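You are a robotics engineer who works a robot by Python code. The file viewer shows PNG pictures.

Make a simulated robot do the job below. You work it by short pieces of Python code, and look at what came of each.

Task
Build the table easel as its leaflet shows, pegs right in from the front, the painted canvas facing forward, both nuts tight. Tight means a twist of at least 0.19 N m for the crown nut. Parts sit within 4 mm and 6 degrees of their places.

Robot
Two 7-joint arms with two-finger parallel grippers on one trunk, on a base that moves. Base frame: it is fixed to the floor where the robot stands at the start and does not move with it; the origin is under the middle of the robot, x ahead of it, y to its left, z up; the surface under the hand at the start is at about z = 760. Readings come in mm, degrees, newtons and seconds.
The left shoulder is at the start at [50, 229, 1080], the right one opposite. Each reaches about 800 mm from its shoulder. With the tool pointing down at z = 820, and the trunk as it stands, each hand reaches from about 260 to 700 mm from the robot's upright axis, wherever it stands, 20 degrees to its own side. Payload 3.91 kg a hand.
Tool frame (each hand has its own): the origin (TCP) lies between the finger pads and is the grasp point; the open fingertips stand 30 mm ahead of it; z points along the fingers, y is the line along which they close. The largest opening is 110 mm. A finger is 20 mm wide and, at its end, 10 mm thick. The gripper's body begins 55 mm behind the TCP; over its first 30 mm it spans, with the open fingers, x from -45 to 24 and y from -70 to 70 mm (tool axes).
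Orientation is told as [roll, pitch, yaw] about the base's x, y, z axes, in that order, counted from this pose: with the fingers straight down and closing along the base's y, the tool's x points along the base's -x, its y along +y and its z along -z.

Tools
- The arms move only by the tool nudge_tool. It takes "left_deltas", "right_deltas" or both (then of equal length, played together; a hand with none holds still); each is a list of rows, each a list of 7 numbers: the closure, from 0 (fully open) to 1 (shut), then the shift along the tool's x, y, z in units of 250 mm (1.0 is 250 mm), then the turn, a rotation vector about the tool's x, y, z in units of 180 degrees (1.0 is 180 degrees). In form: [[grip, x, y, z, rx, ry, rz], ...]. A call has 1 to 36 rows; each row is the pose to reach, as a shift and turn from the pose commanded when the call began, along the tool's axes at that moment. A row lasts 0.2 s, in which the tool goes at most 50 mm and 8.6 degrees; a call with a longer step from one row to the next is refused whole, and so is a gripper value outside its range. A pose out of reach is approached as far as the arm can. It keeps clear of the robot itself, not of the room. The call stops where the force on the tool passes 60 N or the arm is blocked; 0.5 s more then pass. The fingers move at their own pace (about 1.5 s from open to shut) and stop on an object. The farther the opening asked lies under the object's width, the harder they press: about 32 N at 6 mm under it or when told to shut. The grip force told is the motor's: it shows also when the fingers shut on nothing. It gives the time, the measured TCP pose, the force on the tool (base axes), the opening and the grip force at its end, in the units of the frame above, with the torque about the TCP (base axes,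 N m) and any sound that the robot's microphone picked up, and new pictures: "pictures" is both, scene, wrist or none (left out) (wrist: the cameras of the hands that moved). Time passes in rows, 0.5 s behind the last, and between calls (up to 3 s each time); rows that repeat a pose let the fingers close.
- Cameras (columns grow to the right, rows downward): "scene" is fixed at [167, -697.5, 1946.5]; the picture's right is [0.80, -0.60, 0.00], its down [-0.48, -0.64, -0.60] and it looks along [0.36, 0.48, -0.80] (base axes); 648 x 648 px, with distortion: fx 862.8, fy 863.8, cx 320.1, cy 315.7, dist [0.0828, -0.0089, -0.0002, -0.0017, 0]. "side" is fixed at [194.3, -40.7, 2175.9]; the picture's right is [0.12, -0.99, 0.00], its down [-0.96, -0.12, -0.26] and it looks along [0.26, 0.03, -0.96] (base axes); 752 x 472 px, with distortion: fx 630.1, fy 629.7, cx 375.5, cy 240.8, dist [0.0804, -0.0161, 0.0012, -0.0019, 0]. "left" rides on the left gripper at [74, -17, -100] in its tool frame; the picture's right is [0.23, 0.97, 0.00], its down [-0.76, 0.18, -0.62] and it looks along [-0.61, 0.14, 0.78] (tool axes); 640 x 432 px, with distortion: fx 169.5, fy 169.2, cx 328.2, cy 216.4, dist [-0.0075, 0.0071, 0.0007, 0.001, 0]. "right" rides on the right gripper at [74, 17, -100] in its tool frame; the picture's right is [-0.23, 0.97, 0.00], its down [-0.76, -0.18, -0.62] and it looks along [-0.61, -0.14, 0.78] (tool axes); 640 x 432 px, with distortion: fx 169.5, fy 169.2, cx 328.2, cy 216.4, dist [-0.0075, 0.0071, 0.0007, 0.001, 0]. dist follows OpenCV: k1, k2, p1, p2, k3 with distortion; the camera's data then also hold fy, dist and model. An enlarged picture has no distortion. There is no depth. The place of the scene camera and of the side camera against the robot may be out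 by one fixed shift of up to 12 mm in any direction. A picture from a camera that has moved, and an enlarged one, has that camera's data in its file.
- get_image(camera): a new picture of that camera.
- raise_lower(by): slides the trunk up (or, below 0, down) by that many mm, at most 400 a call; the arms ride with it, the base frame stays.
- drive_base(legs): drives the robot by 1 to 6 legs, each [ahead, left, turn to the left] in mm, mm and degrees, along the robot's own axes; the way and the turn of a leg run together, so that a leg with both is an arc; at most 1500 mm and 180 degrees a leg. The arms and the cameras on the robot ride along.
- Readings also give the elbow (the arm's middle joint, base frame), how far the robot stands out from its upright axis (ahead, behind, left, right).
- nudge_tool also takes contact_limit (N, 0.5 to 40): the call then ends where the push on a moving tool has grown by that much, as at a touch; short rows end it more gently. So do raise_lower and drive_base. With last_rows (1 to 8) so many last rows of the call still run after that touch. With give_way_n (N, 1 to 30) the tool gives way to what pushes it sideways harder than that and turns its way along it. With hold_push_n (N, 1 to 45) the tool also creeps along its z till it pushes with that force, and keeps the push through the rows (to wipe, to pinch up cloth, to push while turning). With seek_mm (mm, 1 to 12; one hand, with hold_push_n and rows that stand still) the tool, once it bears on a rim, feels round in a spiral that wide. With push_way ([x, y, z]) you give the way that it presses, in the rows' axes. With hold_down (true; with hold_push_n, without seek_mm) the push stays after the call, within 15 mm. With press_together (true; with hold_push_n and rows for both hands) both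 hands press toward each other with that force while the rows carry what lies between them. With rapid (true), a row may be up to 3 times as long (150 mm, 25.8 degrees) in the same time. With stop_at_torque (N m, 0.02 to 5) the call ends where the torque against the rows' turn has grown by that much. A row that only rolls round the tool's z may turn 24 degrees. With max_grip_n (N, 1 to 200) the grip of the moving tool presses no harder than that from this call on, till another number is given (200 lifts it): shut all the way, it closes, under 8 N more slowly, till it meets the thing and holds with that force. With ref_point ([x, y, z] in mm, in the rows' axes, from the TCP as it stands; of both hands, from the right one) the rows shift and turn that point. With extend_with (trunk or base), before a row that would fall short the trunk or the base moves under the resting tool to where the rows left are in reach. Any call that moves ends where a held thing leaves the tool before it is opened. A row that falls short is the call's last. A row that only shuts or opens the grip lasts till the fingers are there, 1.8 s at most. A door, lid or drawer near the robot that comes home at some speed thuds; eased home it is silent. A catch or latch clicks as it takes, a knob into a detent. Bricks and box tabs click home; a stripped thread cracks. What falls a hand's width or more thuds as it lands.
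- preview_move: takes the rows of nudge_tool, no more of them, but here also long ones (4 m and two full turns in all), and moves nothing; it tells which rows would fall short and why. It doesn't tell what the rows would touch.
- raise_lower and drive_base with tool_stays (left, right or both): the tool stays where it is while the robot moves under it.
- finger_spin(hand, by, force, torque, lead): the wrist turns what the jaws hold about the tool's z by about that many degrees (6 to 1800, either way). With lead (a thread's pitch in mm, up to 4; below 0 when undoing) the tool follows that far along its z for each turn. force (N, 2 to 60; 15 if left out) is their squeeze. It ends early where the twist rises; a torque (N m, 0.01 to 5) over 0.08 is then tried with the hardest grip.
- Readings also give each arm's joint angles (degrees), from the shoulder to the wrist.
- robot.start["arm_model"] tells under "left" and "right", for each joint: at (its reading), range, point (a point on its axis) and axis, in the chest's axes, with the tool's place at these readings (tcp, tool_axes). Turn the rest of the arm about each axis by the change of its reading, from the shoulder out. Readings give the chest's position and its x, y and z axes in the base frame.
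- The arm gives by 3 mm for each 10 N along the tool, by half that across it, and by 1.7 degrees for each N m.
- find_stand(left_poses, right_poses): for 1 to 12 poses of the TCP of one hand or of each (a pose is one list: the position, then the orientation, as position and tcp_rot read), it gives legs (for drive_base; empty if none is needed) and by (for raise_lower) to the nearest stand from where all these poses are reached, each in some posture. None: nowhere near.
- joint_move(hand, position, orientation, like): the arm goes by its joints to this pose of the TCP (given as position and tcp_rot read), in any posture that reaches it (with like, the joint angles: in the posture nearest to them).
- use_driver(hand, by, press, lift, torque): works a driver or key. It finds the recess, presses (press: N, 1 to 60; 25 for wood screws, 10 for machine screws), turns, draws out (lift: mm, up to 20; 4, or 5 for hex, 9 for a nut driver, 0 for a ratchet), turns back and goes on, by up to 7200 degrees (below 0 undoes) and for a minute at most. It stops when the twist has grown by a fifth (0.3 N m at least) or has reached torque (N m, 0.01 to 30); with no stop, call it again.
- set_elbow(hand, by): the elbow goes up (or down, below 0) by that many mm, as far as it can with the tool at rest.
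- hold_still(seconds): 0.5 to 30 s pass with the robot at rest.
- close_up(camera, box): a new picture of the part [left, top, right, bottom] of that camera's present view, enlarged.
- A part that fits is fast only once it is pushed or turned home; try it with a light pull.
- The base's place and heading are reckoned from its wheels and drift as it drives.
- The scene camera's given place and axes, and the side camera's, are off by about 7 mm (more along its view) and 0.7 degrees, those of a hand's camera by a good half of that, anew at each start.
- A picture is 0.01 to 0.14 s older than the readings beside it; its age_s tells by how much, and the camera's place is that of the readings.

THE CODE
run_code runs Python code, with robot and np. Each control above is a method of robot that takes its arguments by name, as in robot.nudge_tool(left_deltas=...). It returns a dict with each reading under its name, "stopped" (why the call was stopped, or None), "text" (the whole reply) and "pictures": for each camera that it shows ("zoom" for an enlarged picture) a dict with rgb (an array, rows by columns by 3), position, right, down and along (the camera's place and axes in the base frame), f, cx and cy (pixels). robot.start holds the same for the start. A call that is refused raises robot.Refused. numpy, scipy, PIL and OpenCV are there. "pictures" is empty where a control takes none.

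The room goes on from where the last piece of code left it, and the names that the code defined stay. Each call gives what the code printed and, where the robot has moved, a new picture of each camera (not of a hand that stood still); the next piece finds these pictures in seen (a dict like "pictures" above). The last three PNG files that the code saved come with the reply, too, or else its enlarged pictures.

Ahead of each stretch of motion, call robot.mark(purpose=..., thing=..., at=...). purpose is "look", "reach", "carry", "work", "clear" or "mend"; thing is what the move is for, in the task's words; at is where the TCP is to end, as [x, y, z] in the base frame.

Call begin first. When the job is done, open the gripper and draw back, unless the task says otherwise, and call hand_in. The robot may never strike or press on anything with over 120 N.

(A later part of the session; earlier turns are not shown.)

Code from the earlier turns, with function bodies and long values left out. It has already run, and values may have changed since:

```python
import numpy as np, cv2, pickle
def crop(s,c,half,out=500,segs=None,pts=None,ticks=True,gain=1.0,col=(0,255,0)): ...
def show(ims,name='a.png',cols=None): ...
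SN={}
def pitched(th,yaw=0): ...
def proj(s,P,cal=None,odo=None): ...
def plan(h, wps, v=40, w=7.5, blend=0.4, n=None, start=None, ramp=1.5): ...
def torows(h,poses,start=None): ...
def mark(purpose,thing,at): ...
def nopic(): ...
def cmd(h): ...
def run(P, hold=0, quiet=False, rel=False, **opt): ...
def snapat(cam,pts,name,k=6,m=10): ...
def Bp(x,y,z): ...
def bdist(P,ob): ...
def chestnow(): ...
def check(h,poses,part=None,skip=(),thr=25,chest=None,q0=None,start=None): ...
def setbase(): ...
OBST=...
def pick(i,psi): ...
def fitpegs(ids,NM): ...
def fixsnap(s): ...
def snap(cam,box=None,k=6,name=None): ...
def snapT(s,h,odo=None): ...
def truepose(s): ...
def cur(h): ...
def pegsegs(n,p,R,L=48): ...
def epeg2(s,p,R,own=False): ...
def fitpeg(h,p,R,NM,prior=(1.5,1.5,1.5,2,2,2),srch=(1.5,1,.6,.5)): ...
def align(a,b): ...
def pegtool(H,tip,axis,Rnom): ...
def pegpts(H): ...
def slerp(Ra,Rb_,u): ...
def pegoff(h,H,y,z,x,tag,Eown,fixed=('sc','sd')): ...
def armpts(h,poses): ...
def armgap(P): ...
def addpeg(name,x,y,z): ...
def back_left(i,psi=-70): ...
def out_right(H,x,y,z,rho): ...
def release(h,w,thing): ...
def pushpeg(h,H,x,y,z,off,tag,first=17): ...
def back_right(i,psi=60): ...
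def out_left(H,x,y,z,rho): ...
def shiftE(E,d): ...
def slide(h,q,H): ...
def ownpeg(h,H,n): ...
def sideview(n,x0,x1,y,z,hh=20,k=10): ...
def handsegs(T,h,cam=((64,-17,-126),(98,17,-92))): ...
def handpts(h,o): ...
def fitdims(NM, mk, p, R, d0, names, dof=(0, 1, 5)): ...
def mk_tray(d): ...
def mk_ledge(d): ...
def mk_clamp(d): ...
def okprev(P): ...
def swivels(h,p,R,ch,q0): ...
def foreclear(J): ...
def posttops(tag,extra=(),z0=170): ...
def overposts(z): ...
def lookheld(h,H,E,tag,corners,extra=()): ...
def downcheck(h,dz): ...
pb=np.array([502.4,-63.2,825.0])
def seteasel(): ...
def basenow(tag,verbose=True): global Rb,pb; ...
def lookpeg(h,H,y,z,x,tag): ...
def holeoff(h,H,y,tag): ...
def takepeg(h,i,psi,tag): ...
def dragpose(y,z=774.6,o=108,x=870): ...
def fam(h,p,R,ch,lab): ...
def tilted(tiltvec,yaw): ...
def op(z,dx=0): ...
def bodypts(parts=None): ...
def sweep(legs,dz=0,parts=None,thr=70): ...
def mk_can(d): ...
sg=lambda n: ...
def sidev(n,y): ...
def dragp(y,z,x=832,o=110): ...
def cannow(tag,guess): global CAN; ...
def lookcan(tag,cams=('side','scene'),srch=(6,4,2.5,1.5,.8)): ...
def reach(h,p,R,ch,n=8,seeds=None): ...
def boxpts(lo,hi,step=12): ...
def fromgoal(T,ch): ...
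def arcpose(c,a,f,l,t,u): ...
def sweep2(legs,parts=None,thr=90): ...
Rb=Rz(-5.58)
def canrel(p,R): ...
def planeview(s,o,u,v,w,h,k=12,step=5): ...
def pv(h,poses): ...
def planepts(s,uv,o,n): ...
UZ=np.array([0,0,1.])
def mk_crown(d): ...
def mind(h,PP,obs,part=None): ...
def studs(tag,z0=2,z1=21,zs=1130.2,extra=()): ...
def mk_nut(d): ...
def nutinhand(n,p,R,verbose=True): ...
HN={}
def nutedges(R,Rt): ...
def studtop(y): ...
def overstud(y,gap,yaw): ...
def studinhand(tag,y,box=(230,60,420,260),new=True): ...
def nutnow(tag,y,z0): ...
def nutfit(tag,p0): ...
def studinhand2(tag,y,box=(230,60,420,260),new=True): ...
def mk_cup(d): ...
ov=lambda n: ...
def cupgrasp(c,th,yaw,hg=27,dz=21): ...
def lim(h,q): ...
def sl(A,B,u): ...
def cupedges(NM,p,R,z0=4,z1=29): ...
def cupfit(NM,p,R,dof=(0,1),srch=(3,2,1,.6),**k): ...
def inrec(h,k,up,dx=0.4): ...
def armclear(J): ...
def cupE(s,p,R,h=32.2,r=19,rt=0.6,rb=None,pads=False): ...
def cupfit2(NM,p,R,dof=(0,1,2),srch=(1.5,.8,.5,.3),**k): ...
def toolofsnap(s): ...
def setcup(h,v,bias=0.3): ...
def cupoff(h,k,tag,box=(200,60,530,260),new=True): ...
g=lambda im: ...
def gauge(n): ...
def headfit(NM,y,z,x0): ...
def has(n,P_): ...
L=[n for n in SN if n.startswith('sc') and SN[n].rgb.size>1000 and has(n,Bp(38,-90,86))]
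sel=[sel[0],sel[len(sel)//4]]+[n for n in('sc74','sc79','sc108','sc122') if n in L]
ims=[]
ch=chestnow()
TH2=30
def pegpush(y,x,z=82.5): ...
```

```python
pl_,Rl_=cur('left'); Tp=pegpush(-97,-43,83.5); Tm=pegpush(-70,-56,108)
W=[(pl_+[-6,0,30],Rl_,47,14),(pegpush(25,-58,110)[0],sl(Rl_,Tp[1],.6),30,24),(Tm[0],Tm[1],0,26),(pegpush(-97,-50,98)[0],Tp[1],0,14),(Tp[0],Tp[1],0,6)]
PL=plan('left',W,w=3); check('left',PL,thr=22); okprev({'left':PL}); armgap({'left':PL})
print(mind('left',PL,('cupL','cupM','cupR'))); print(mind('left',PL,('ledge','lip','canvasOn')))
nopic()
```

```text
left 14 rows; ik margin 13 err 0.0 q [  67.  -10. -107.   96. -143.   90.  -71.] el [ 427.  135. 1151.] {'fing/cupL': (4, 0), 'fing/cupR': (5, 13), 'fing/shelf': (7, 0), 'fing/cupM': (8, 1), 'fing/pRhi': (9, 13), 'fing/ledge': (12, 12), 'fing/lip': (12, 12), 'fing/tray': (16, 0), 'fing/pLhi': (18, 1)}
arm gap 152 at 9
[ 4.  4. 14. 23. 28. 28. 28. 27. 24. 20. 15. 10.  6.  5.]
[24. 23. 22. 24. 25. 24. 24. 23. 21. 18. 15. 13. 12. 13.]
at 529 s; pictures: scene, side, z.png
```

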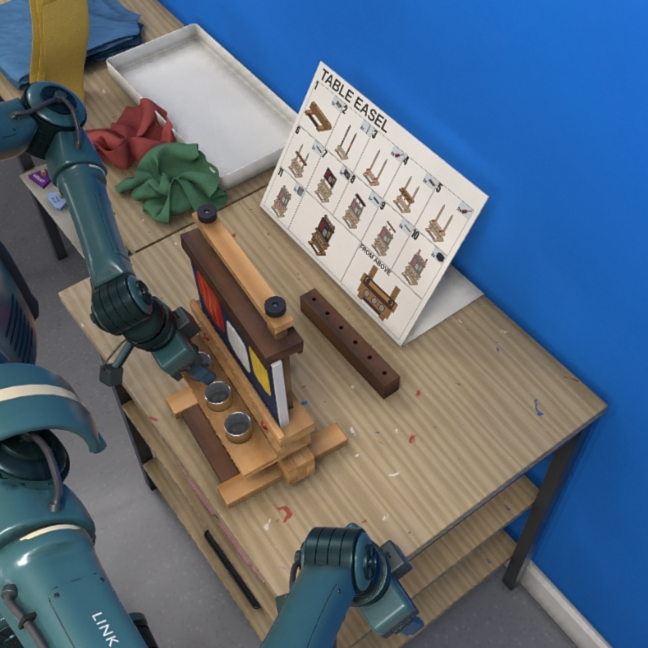

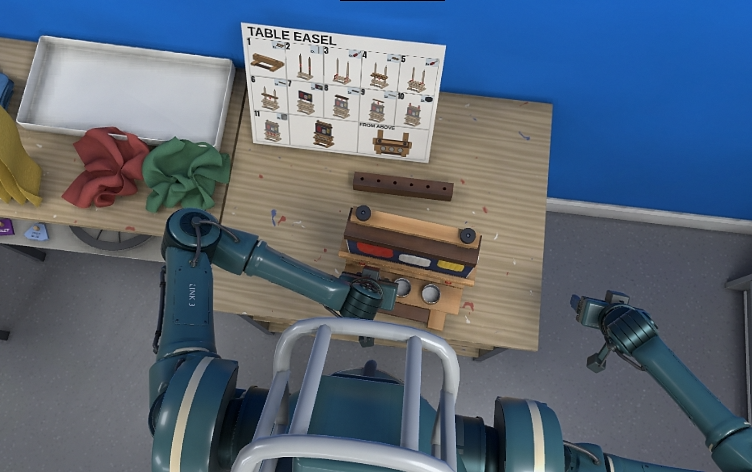

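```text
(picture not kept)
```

```python
mark('mend','pegs',Tp[0]); run({'left':PL})
def lookpush(tag,y):
    pts=[Bp(x,y+dy,z) for x in(-75,50) for dy in(-30,30) for z in(55,125)]
    snapat('scene',pts,'sc'+tag); snapat('side',pts,'sd'+tag); snap('left',(250,130,410,260),6,'l'+tag)
    tp,tR=cur('left'); print('fingertip corner in easel frame',Rb.T@(tp+tR@[-10,0,30]-pb))
    show([crop(SN['l'+tag],Bp(-38,y,84),40,450,ticks=False),crop(SN['sc'+tag],Bp(-38,y,84),40,450,ticks=False),crop(SN['sd'+tag],Bp(-38,y,84),40,450,ticks=False)],'a.png')
    show([planeview(SN['sc'+tag],Bp(0,y,86),Rb[:,0],UZ,60,22,k=8)],'b.png')
lookpush('123',-90)
```

```text
t 532.2 stopped: None
 l p [ 426.8 -155.2  930.9] rpy [ -0.  -30.1  -5.9] F [-0.2, 0.0, -0.1] T [0.01, 0.02, 0.02] open 0.0 g 0.1 q [66, -9, -107, 96, -144, 90, -72] el [426, 132, 1149]
 r p [ 440.8 -443.1  947.9] rpy [ -0.2 -21.6  -5.5] F [-0.4, 0.0, -0.4] T [0.01, -0.02, 0.0] open 79.4 g 0.1 q [46, 94, -80, 123, -127, 45, -129] el [139, -566, 1278]
 chest [99.5, -21.9, 1276.4] {"left joints allow a turn about the tool's z of": [120.0, -260.0], 'stops so far': 1}
 left rows 14 miss [-1.5 -0.6  1.4] rot [-0.  -0.1 -0.3]
fingertip corner in easel frame [-44.59 -98.14  84.23]
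at 532 s; pictures: scene, left, side, a.png, b.png
```

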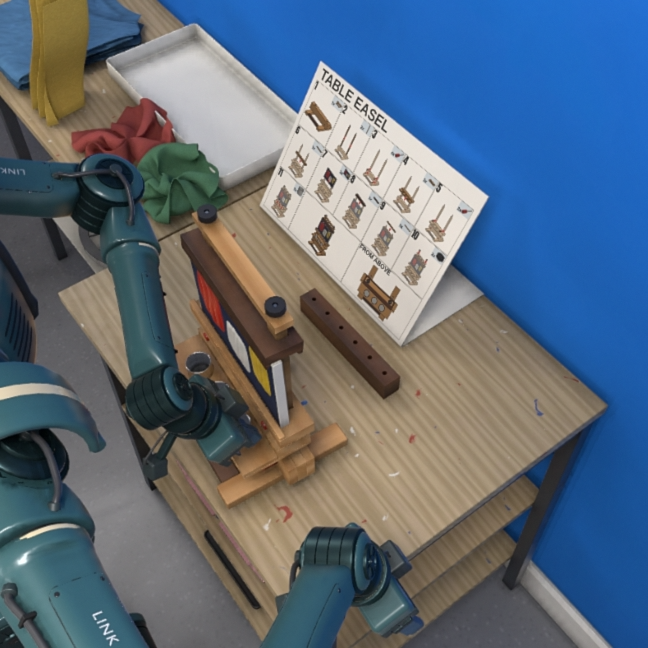

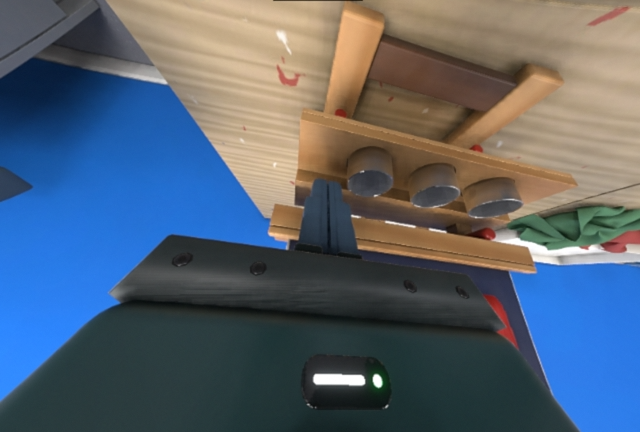

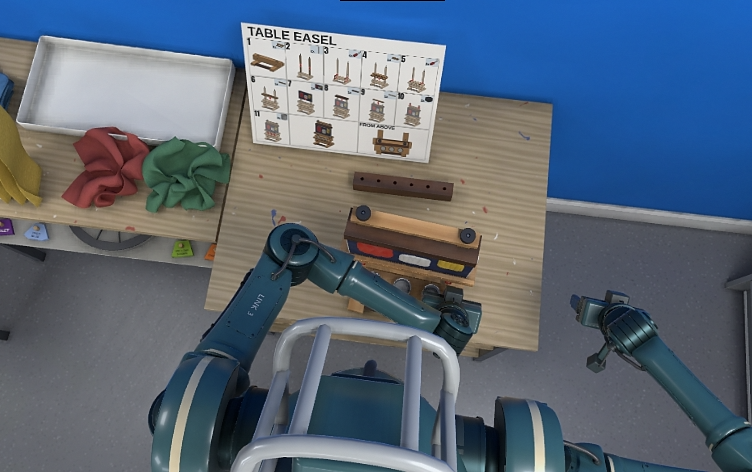

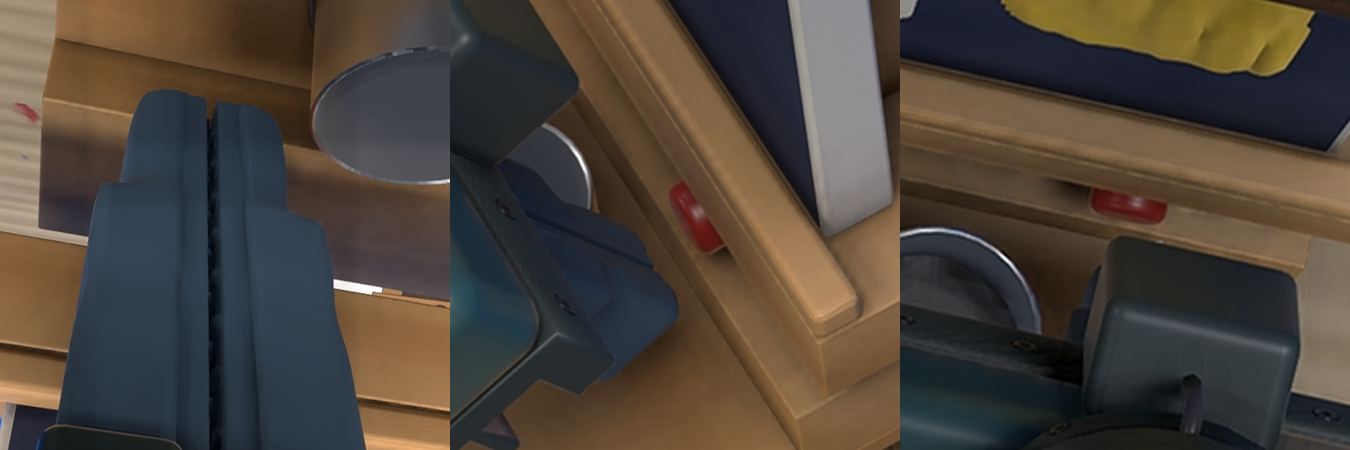

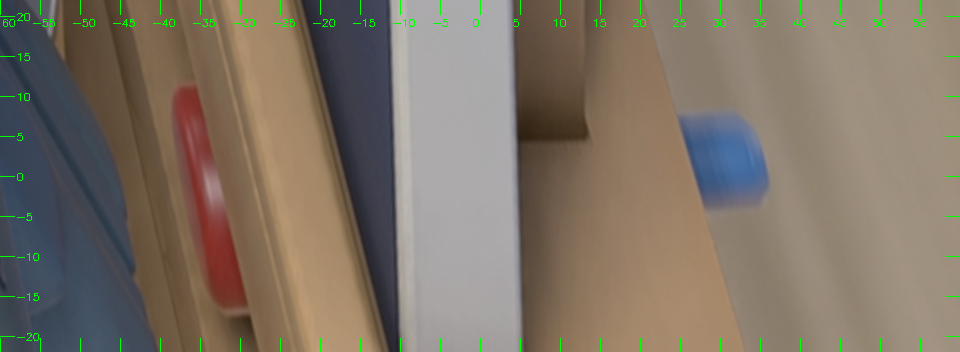

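```python
p_,R_=cur('left')
PL=plan('left',[(p_+Rb@[6,2.2,-1.5],R_,0,2),(p_+Rb@[13.5,2.2,-1.5],R_,0,0.7)],w=2,blend=0.1); print(len(PL))
mark('mend','pegs',p_+Rb@[11,2.2,-1.5]); run({'left':PL},rel=True,contact_limit=4.5)
lookpush('124',-90)
```

```text
16
t 535.9 stopped: stopped in row 16 (left hand): the force on the tool changed by as much as was asked; the commanded pose now lies on the row's line, as far along as the tool got
 l p [ 437.1 -154.   930. ] rpy [ -0.1 -29.6  -6. ] F [-0.9, 0.5, 0.8] T [-0.01, 0.04, -0.02] open 0.0 g 0.1 q [66, -9, -106, 95, -143, 89, -73] el [427, 135, 1151]
 r p [ 440.7 -443.1  948. ] rpy [ -0.2 -21.6  -5.5] F [-0.5, 0.4, 0.6] T [-0.03, 0.04, -0.02] open 79.4 g 0.0 q [46, 94, -80, 123, -127, 45, -129] el [139, -566, 1278]
 chest [99.3, -21.9, 1276.4] {"left joints allow a turn about the tool's z of": [120.0, -260.0], 'stops so far': 1, 'stopped in row 16 (left hand)': "the force on the tool changed by as much as was asked; the commanded pose now lies on the row's line, as far along as the tool got"}
 left rows 16 miss [-3.2  0.5  1.3] rot [-0.1  0.4 -0.2]
fingertip corner in easel frame [-34.42 -96.19  83.56]
at 536 s; pictures: scene, left, side, a.png, b.png
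```

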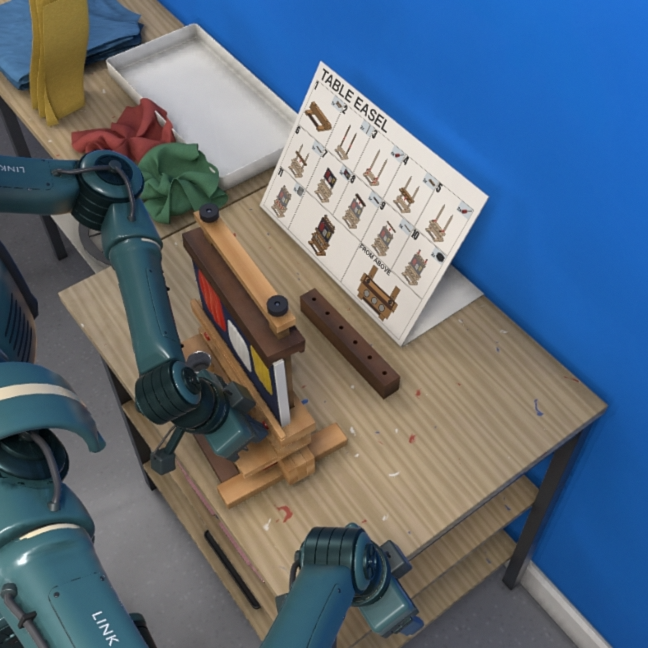

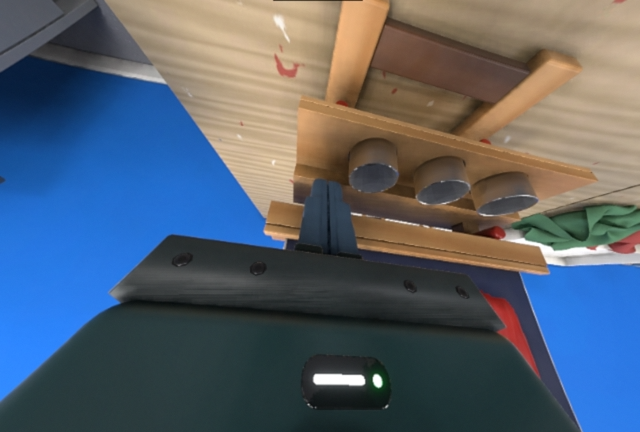

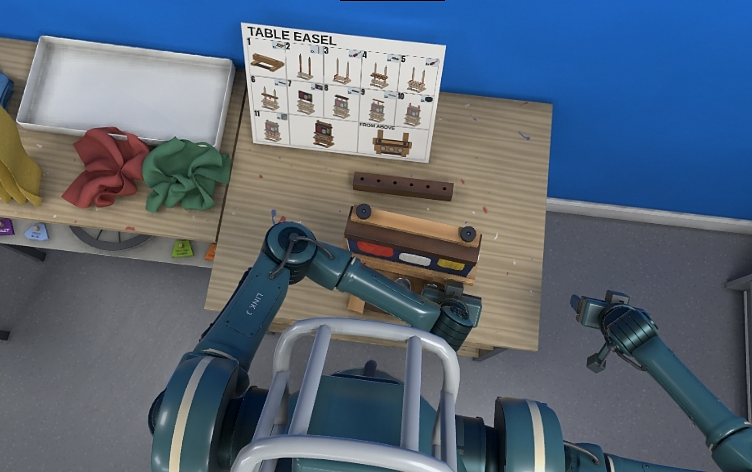

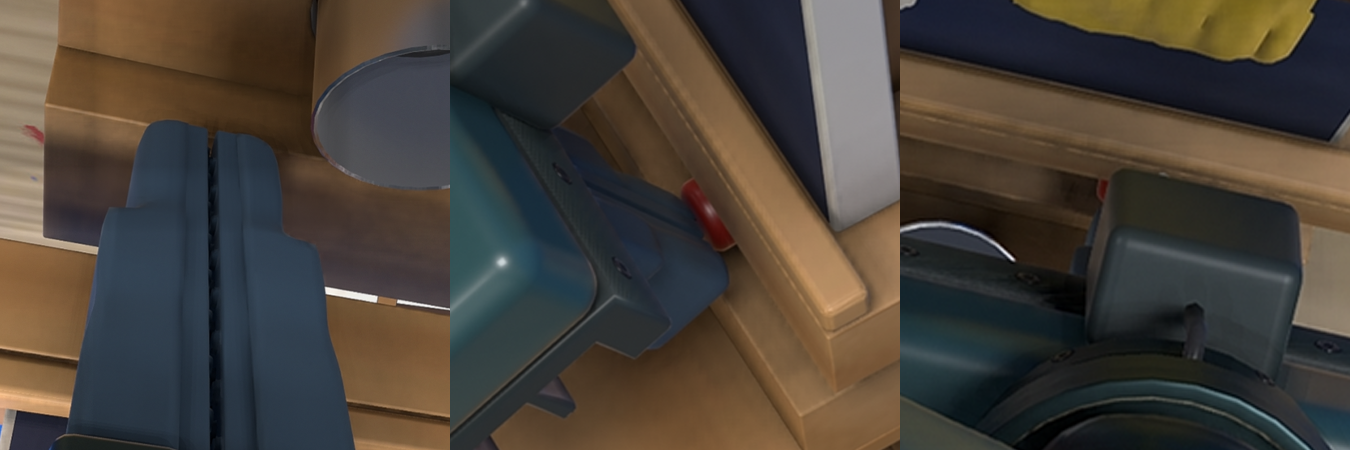

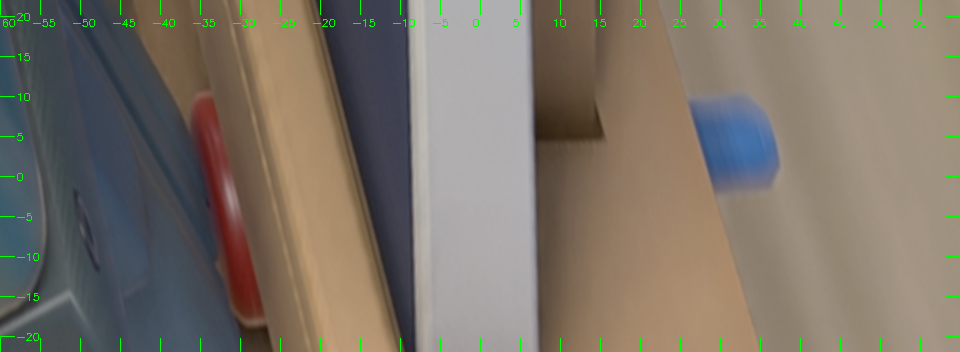

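```python
p_,R_=cur('left')
PL=plan('left',[(p_+Rb@[4.2,0,0],R_,0,0.7)],w=2); print(len(PL))
mark('mend','pegs',p_+Rb@[3,0,0]); run({'left':PL},rel=True,contact_limit=9)
lookpush('125',-90)
ims=[planeview(SN[n],Bp(0,-90,86),Rb[:,0],UZ,50,14,k=9) for n in('sc39','sc123','sc124','sc125')]
show(ims,'b.png',1)
```

```text
8
t 537.6 stopped: None
 l p [ 438.4 -154.5  929.6] rpy [ -0.3 -29.8  -5.9] F [-6.0, 1.2, -0.5] T [-0.03, 0.12, 0.01] open 0.0 g 0.0 q [67, -8, -106, 95, -143, 88, -74] el [426, 136, 1151]
 r p [ 440.3 -443.1  948.2] rpy [ -0.2 -21.7  -5.5] F [-0.1, 0.1, -0.7] T [0.05, -0.01, -0.02] open 79.4 g 0.1 q [46, 94, -80, 123, -127, 45, -129] el [139, -566, 1278]
 chest [98.2, -22.4, 1276.5] {"left joints allow a turn about the tool's z of": [120.0, -260.0], 'stops so far': 1}
 left rows 8 miss [-2.9  0.3 -0.1] rot [-0.2 -0.1 -0. ]
fingertip corner in easel frame [-32.64 -96.09  82.25]
at 538 s; pictures: scene, side, a.png, b.png
```

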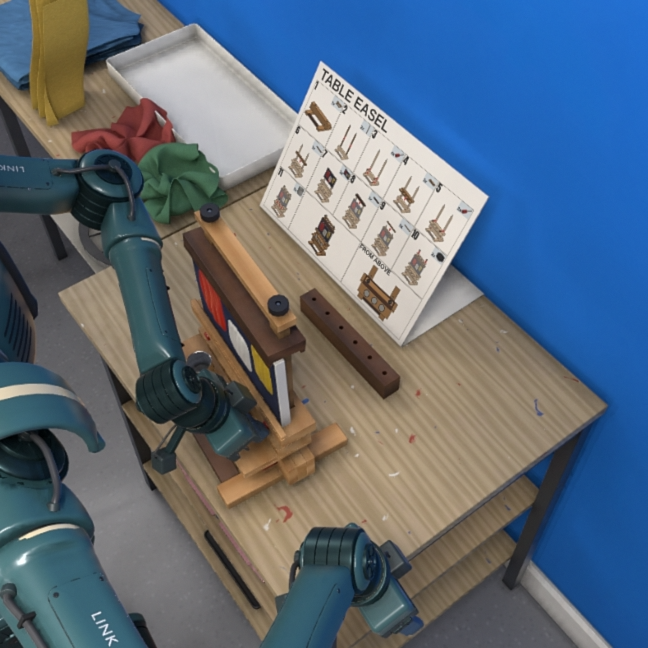

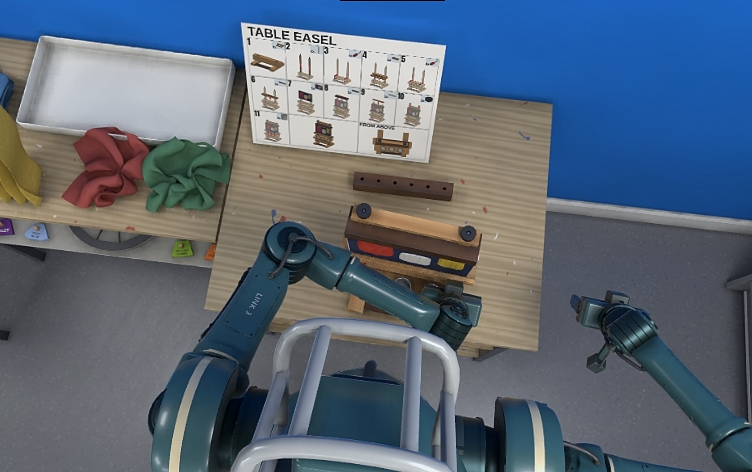

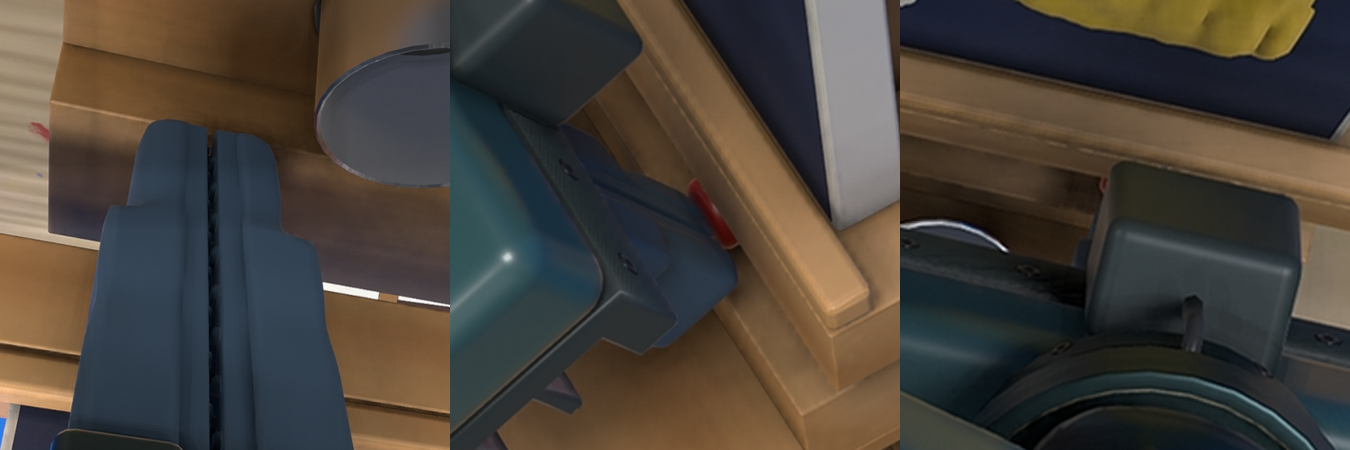

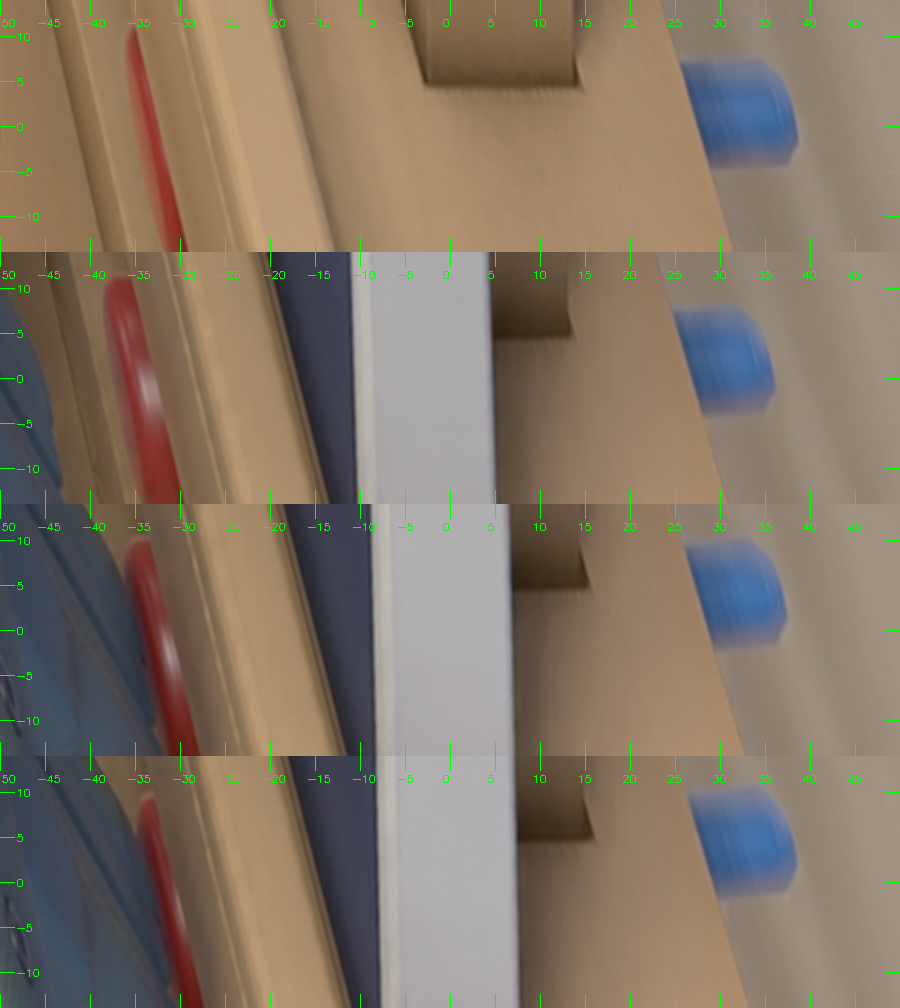

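```python
p_,R_=cur('left'); Tp=pegpush(96,-43,83.0)
W=[(p_+Rb@[-11,0,3],R_,0,8),(pegpush(-85,-53,104)[0],Tp[1],0,20),(pegpush(80,-55,106)[0],Tp[1],0,34),(pegpush(96.5,-49,96)[0],Tp[1],0,14),(Tp[0],Tp[1],0,6)]
PL=plan('left',W,w=3); check('left',PL,thr=22); okprev({'left':PL})
d=mind('left',PL,('cupL','cupM','cupR')); print(d); print(mind('left',PL,('ledge','lip','canvasOn'))); assert d.min()>=3
mark('mend','pegs',Tp[0]); run({'left':PL})
lookpush('126',90)
pts=[Bp(x,y,z) for x in(-75,50) for y in(-125,-60) for z in(55,125)]
snapat('scene',pts,'sc126r'); snapat('side',pts,'sd126r')
ims=[planeview(SN[n],Bp(0,-90,86),Rb[:,0],UZ,50,14,k=9) for n in('sc39','sc126r')]
show(ims,'b.png',1)
show([planeview(SN[n],Bp(-34,-90,85),-Rb[:,1],Rb[:,0],16,12,k=14,step=2) for n in('sd79','sd122','sd126r')],'c.png',3)
```

```text
left 13 rows; ik margin 14 err 0.0 q [  83.   21. -124.  125. -148.   77.  -62.] el [ 444.  299. 1229.] {'fing/pRhi': (0, 0), 'fing/cupR': (4, 0), 'fing/cupL': (4, 12), 'fing/ledge': (5, 0), 'fing/lip': (5, 0), 'fing/pLhi': (9, 12), 'fing/tray': (16, 0), 'body/canvasOn': (18, 0), 'fing/canvasOn': (21, 0)}
[ 4.  5. 17. 23. 24. 24. 24. 25. 21. 14.  9.  5.  4.]
[ 6. 11. 17. 20. 20. 21. 21. 21. 19. 15. 13. 13. 13.]
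t 540.7 stopped: None
 l p [447.1  36.2 927.6] rpy [  0.2 -30.5  -5.6] F [0.2, -0.7, 0.6] T [0.02, -0.01, 0.01] open 0.0 g 0.1 q [73, 26, -115, 125, -152, 83, -72] el [424, 320, 1184]
 r p [ 440.8 -443.1  948. ] rpy [ -0.2 -21.6  -5.5] F [0.1, -0.2, 0.0] T [0.01, 0.0, 0.02] open 79.4 g 0.1 q [46, 94, -80, 123, -127, 45, -129] el [139, -566, 1278]
 chest [99.5, -21.9, 1276.5] {"left joints allow a turn about the tool's z of": [140.0, -260.0], 'stops so far': 1}
 left rows 13 miss [ 0.1 -1.3 -1.4] rot [ 0.1 -0.5  0.1]
fingertip corner in easel frame [-42.04  95.24  82.5 ]
at 541 s; pictures: scene, left, side, a.png, b.png, c.png
```

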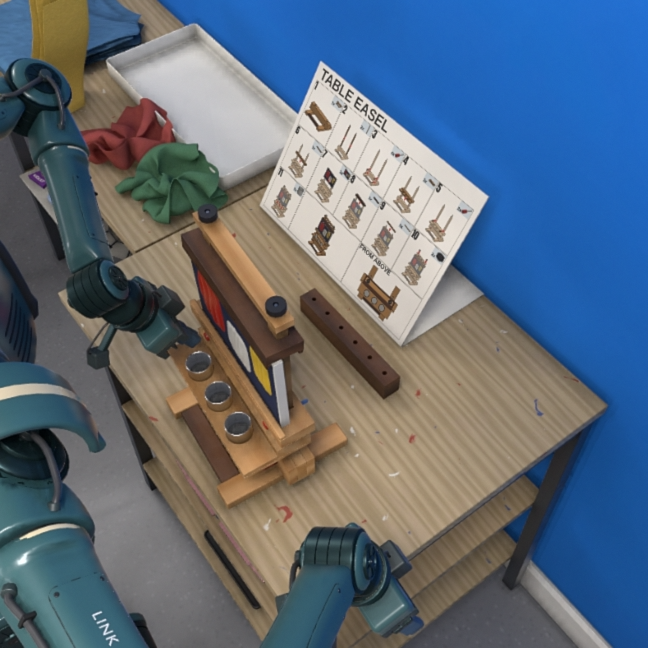

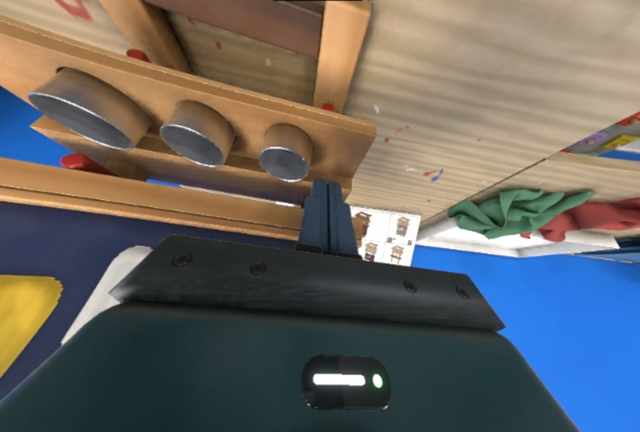

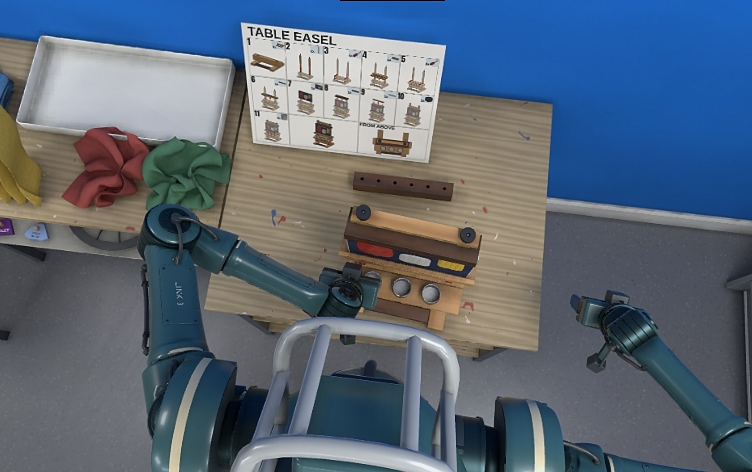

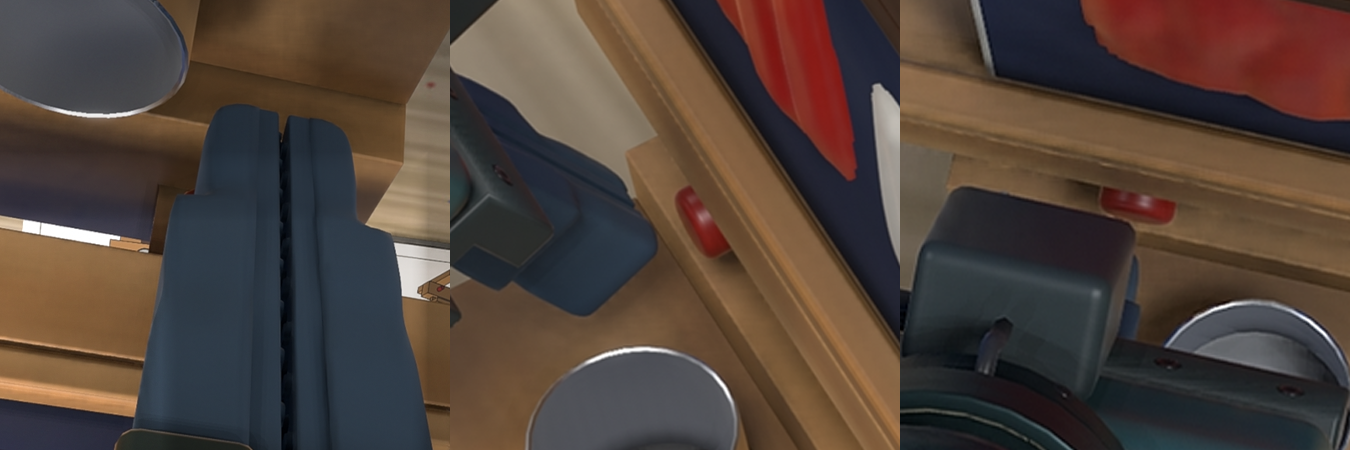

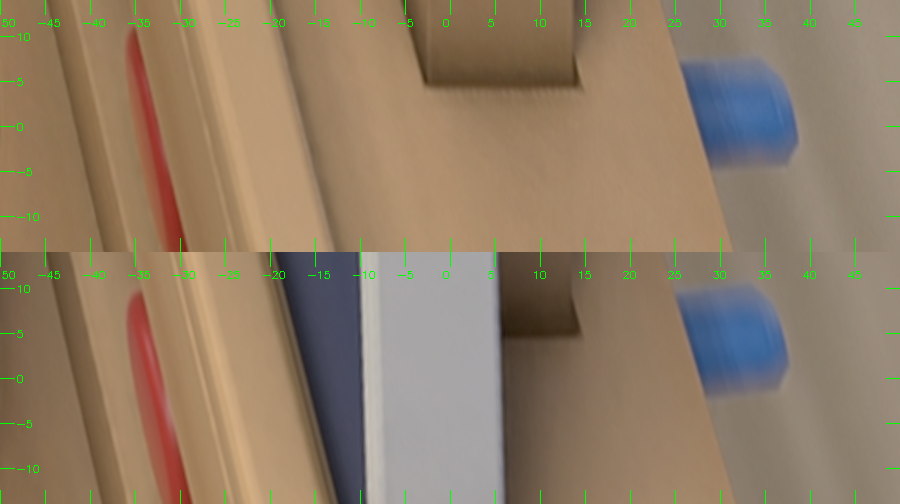

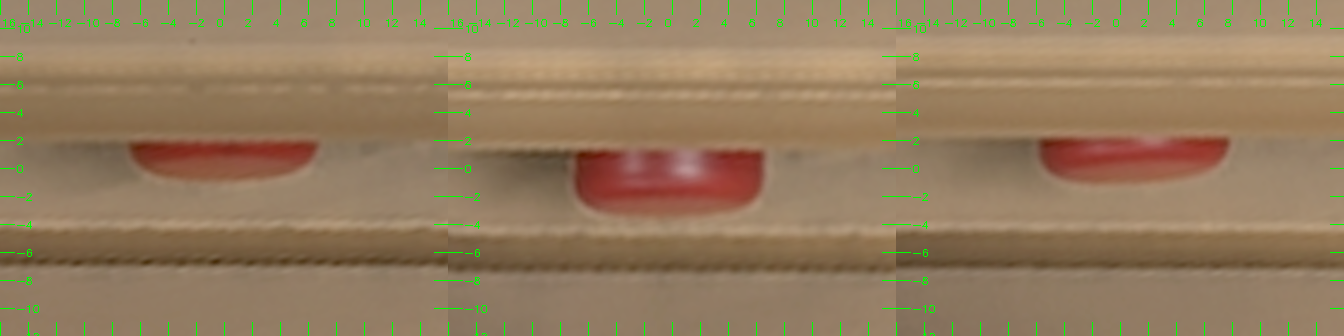

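```python
p_,R_=cur('left')
PL=plan('left',[(p_+Rb@[5,-0.5,0.8],R_,0,2),(p_+Rb@[12.3,-0.5,0.8],R_,0,0.7)],w=2,blend=0.1); print(len(PL))
mark('mend','pegs',p_+Rb@[10,0,0.8]); run({'left':PL},rel=True,contact_limit=7)
lookpush('127',90)
ims=[planeview(SN[n],Bp(-25,90,86),Rb[:,0],UZ,25,16,k=9) for n in('sc79','sc126','sc127')]
show(ims,'b.png',3)
```

```text
15
t 543.8 stopped: None
 l p [457.6  35.5 929.1] rpy [  0.1 -29.9  -5.5] F [-5.6, 0.4, -0.1] T [0.02, 0.13, 0.02] open 0.0 g 0.0 q [73, 26, -114, 124, -151, 81, -73] el [427, 315, 1188]
 r p [ 440.4 -443.1  948.1] rpy [ -0.2 -21.7  -5.5] F [0.8, -0.1, 0.0] T [0.04, -0.04, -0.01] open 79.4 g 0.1 q [46, 94, -80, 123, -127, 45, -129] el [139, -566, 1278]
 chest [99.0, -21.8, 1276.5] {"left joints allow a turn about the tool's z of": [130.0, -270.0], 'stops so far': 1}
 left rows 15 miss [-2.4  0.6 -0. ] rot [-0.   0.5  0. ]
fingertip corner in easel frame [-32.58  95.18  82.14]
at 544 s; pictures: scene, left, side, a.png, b.png
```

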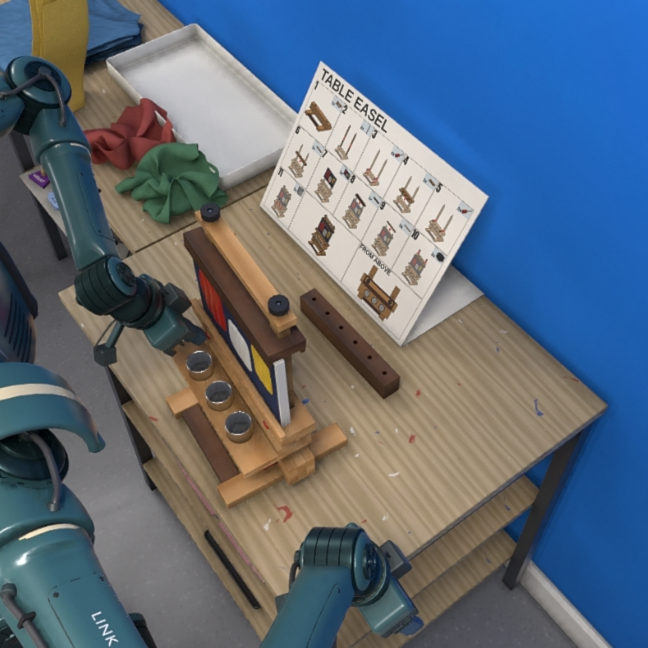

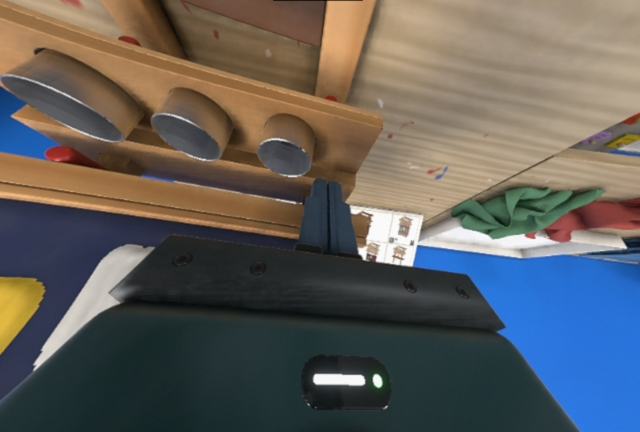

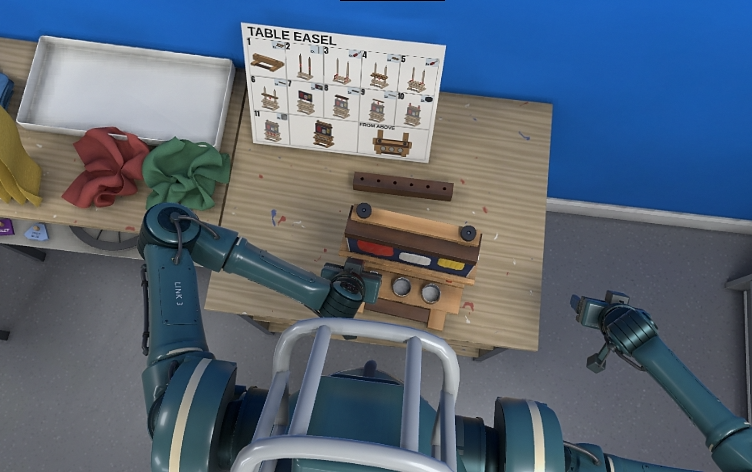

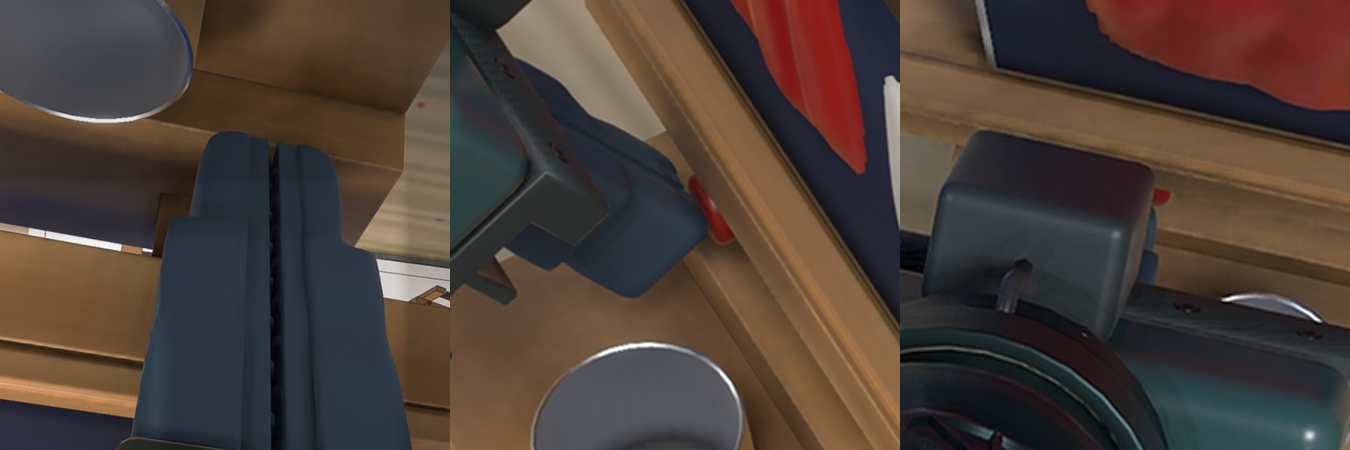

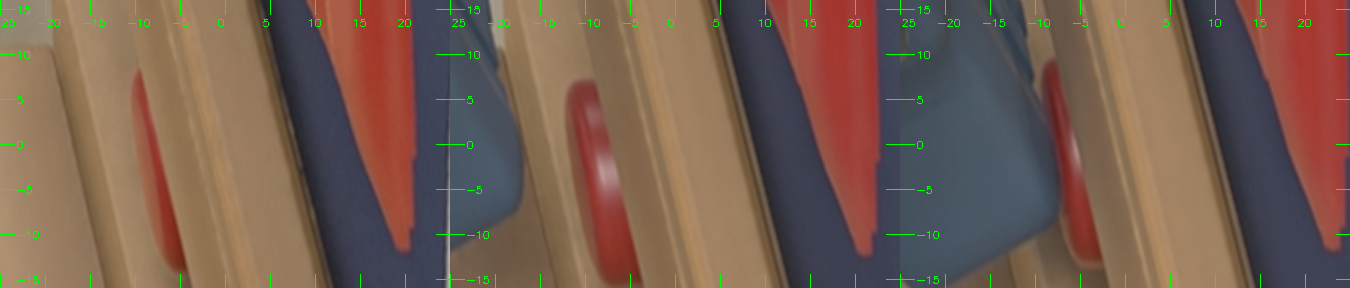

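```python
p_,R_=cur('left'); Rf=pitched(42,-28)
W=[(p_+Rb@[-12,2,3],R_,0,8),(p_+Rb@[-25,60,12],R_,20,26),(np.array([440,190,915.]),sl(R_,Rf,.6),60,34),(np.array([440,270,885.]),Rf,80,22)]
PL=plan('left',W,w=4); check('left',PL,thr=25); okprev({'left':PL})
d=mind('left',PL,('cupL','ledge','lip','canvasOn','tray','shelf')); print(d); assert d[2:].min()>=8
mark('clear','pegs',W[-1][0]); run({'left':PL})
pts=[Bp(x,y,z) for x in(-120,95) for y in(-140,140) for z in(-64,335)]
snapat('scene',pts,'scZ'); snapat('side',pts,'sdZ'); snap('left',(60,60,340,330),6,'lZ')
show([crop(SN[n],Bp(-20,0,140),230,750,ticks=False) for n in('scZ','sdZ')],'a.png')
show([planeview(SN['lZ'],Bp(0,90,31),-Rb[:,0],UZ,75,80,k=6,step=10)],'b.png')
show([planeview(SN[n],Bp(-34,y,85),-Rb[:,1],Rb[:,0],16,12,k=14,step=2) for n in('sd79','sdZ') for y in(90,-90)],'c.png',2)
```

```text
left 13 rows; ik margin 0 err 28.8 q [ -29.   66.  -15.  122. -152.   27. -157.] el [ 107.  490. 1153.] {'fing/pLhi': (0, 0), 'fing/cupL': (3, 0), 'fing/ledge': (5, 0), 'fing/lip': (5, 0), 'fing/tray': (16, 0), 'body/canvasOn': (19, 0), 'fing/canvasOn': (21, 0), 'fing/shelf': (22, 0)}
left hand would fall short: row 6, 7, 8, 9, 10, 11, 12, 13 (row 6: joint 5 at its end (1 is at the shoulder); short by 5.0 mm and 1.0 degrees; another posture of the arm reaches the last pose; with extend_with the robot looks for a place from which the rows are in reach)
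Traceback (most recent call last):
  File "code190", line 3, in <module>
    PL=plan('left',W,w=4); check('left',PL,thr=25); okprev({'left':PL})
                                                    ~~~~~~^^^^^^^^^^^^^
  File "code59", line 14, in okprev
    if 'every row is in reach' not in t: print(t); raise RuntimeError('reach')
                                                   ^^^^^^^^^^^^^^^^^^^^^^^^^^^
RuntimeError: reach
at 544 s; pictures: scene, side
```

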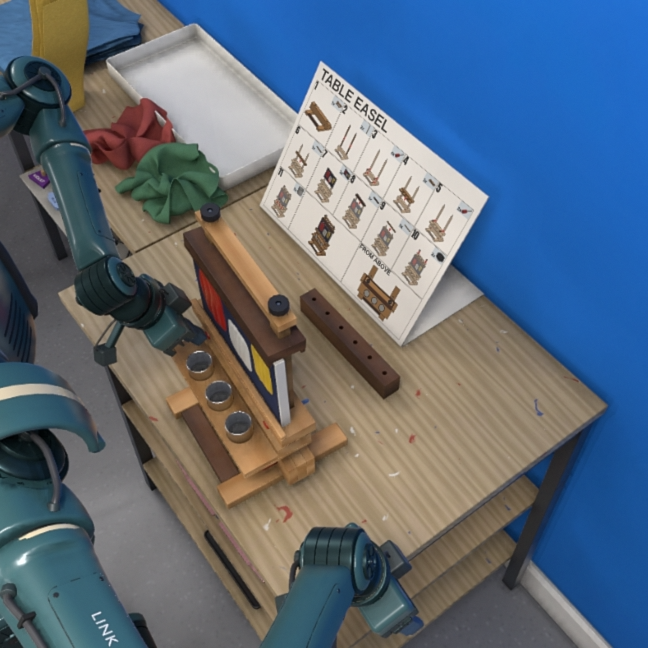

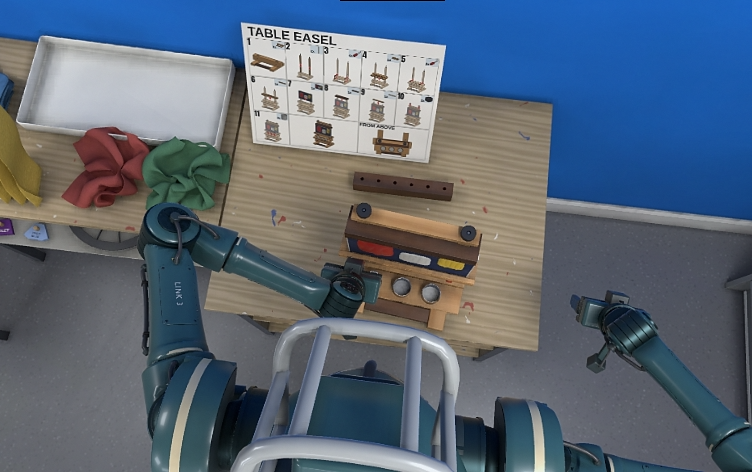

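```python
p_,R_=cur('left'); tgt=Bp(-15,90,29); res=[]
for th in(18,24,30):
  for yaw in(0,-10,-20):
    for x,y,z in((480,250,860),(500,270,860),(520,280,860),(540,290,870)):
        Rf=pitched(th,yaw); pf=np.array([x,y,z],float); c=pf+Rf@HN['left'][0]; v=(Rf@HN['left'][1]).T@(tgt-c); uv=169.5*v[:2]/v[2]+[328,216]
        el=np.degrees(np.arctan2(c[2]-tgt[2],np.hypot(*(c-tgt)[:2])))
        body=236+(uv[0]-170)*0.12 if uv[0]>170 else 236+(170-uv[0])
        if 30<uv[0]<240 and uv[1]<body-15 and el<14: res.append((th,yaw,x,y,z,uv.round(),round(el)))
for r_ in res:
    th,yaw,x,y,z=r_[:5]; Rf=pitched(th,yaw)
    W=[(p_+Rb@[-12,2,3],R_,0,8),(p_+Rb@[-20,70,10],sl(R_,Rf,.3),20,26),(np.array([462,185,905.]),sl(R_,Rf,.8),60,34),(np.array([x,y,z],float),Rf,80,22)]
    PL=plan('left',W,w=4); t=robot.preview_move(left_deltas=torows('left',PL,cmd('left')))['text']; print(r_,t[:50])
nopic()
```

```text
(24, -20, 480, 250, 860, array([124., 212.]), 14) every row is in reach
(24, -20, 500, 270, 860, array([ 84., 202.]), 13) every row is in reach
(24, -20, 520, 280, 860, array([ 45., 190.]), 13) every row is in reach
(30, -10, 480, 250, 860, array([ 75., 184.]), 12) every row is in reach
(30, -20, 480, 250, 860, array([129., 204.]), 11) every row is in reach
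(30, -20, 500, 270, 860, array([ 90., 195.]), 11) every row is in reach
(30, -20, 520, 280, 860, array([ 50., 183.]), 11) every row is in reach
at 544 s; pictures: scene, side, z.png
```

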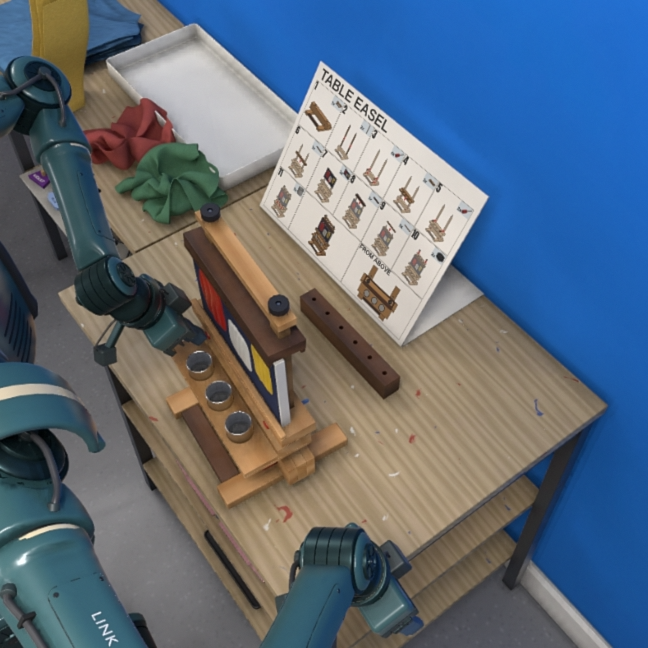

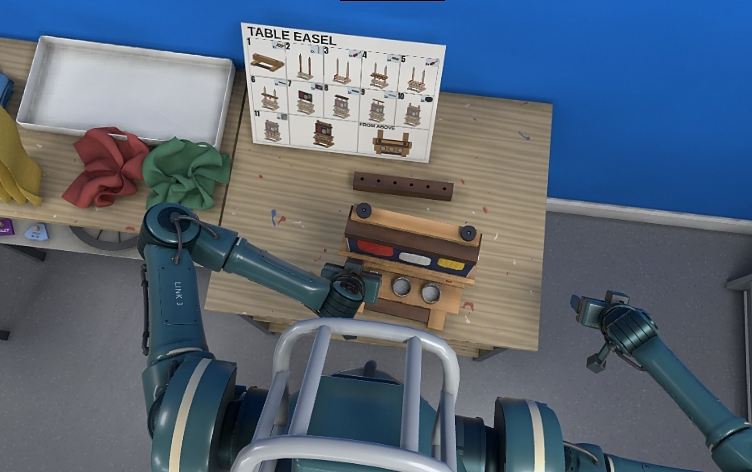

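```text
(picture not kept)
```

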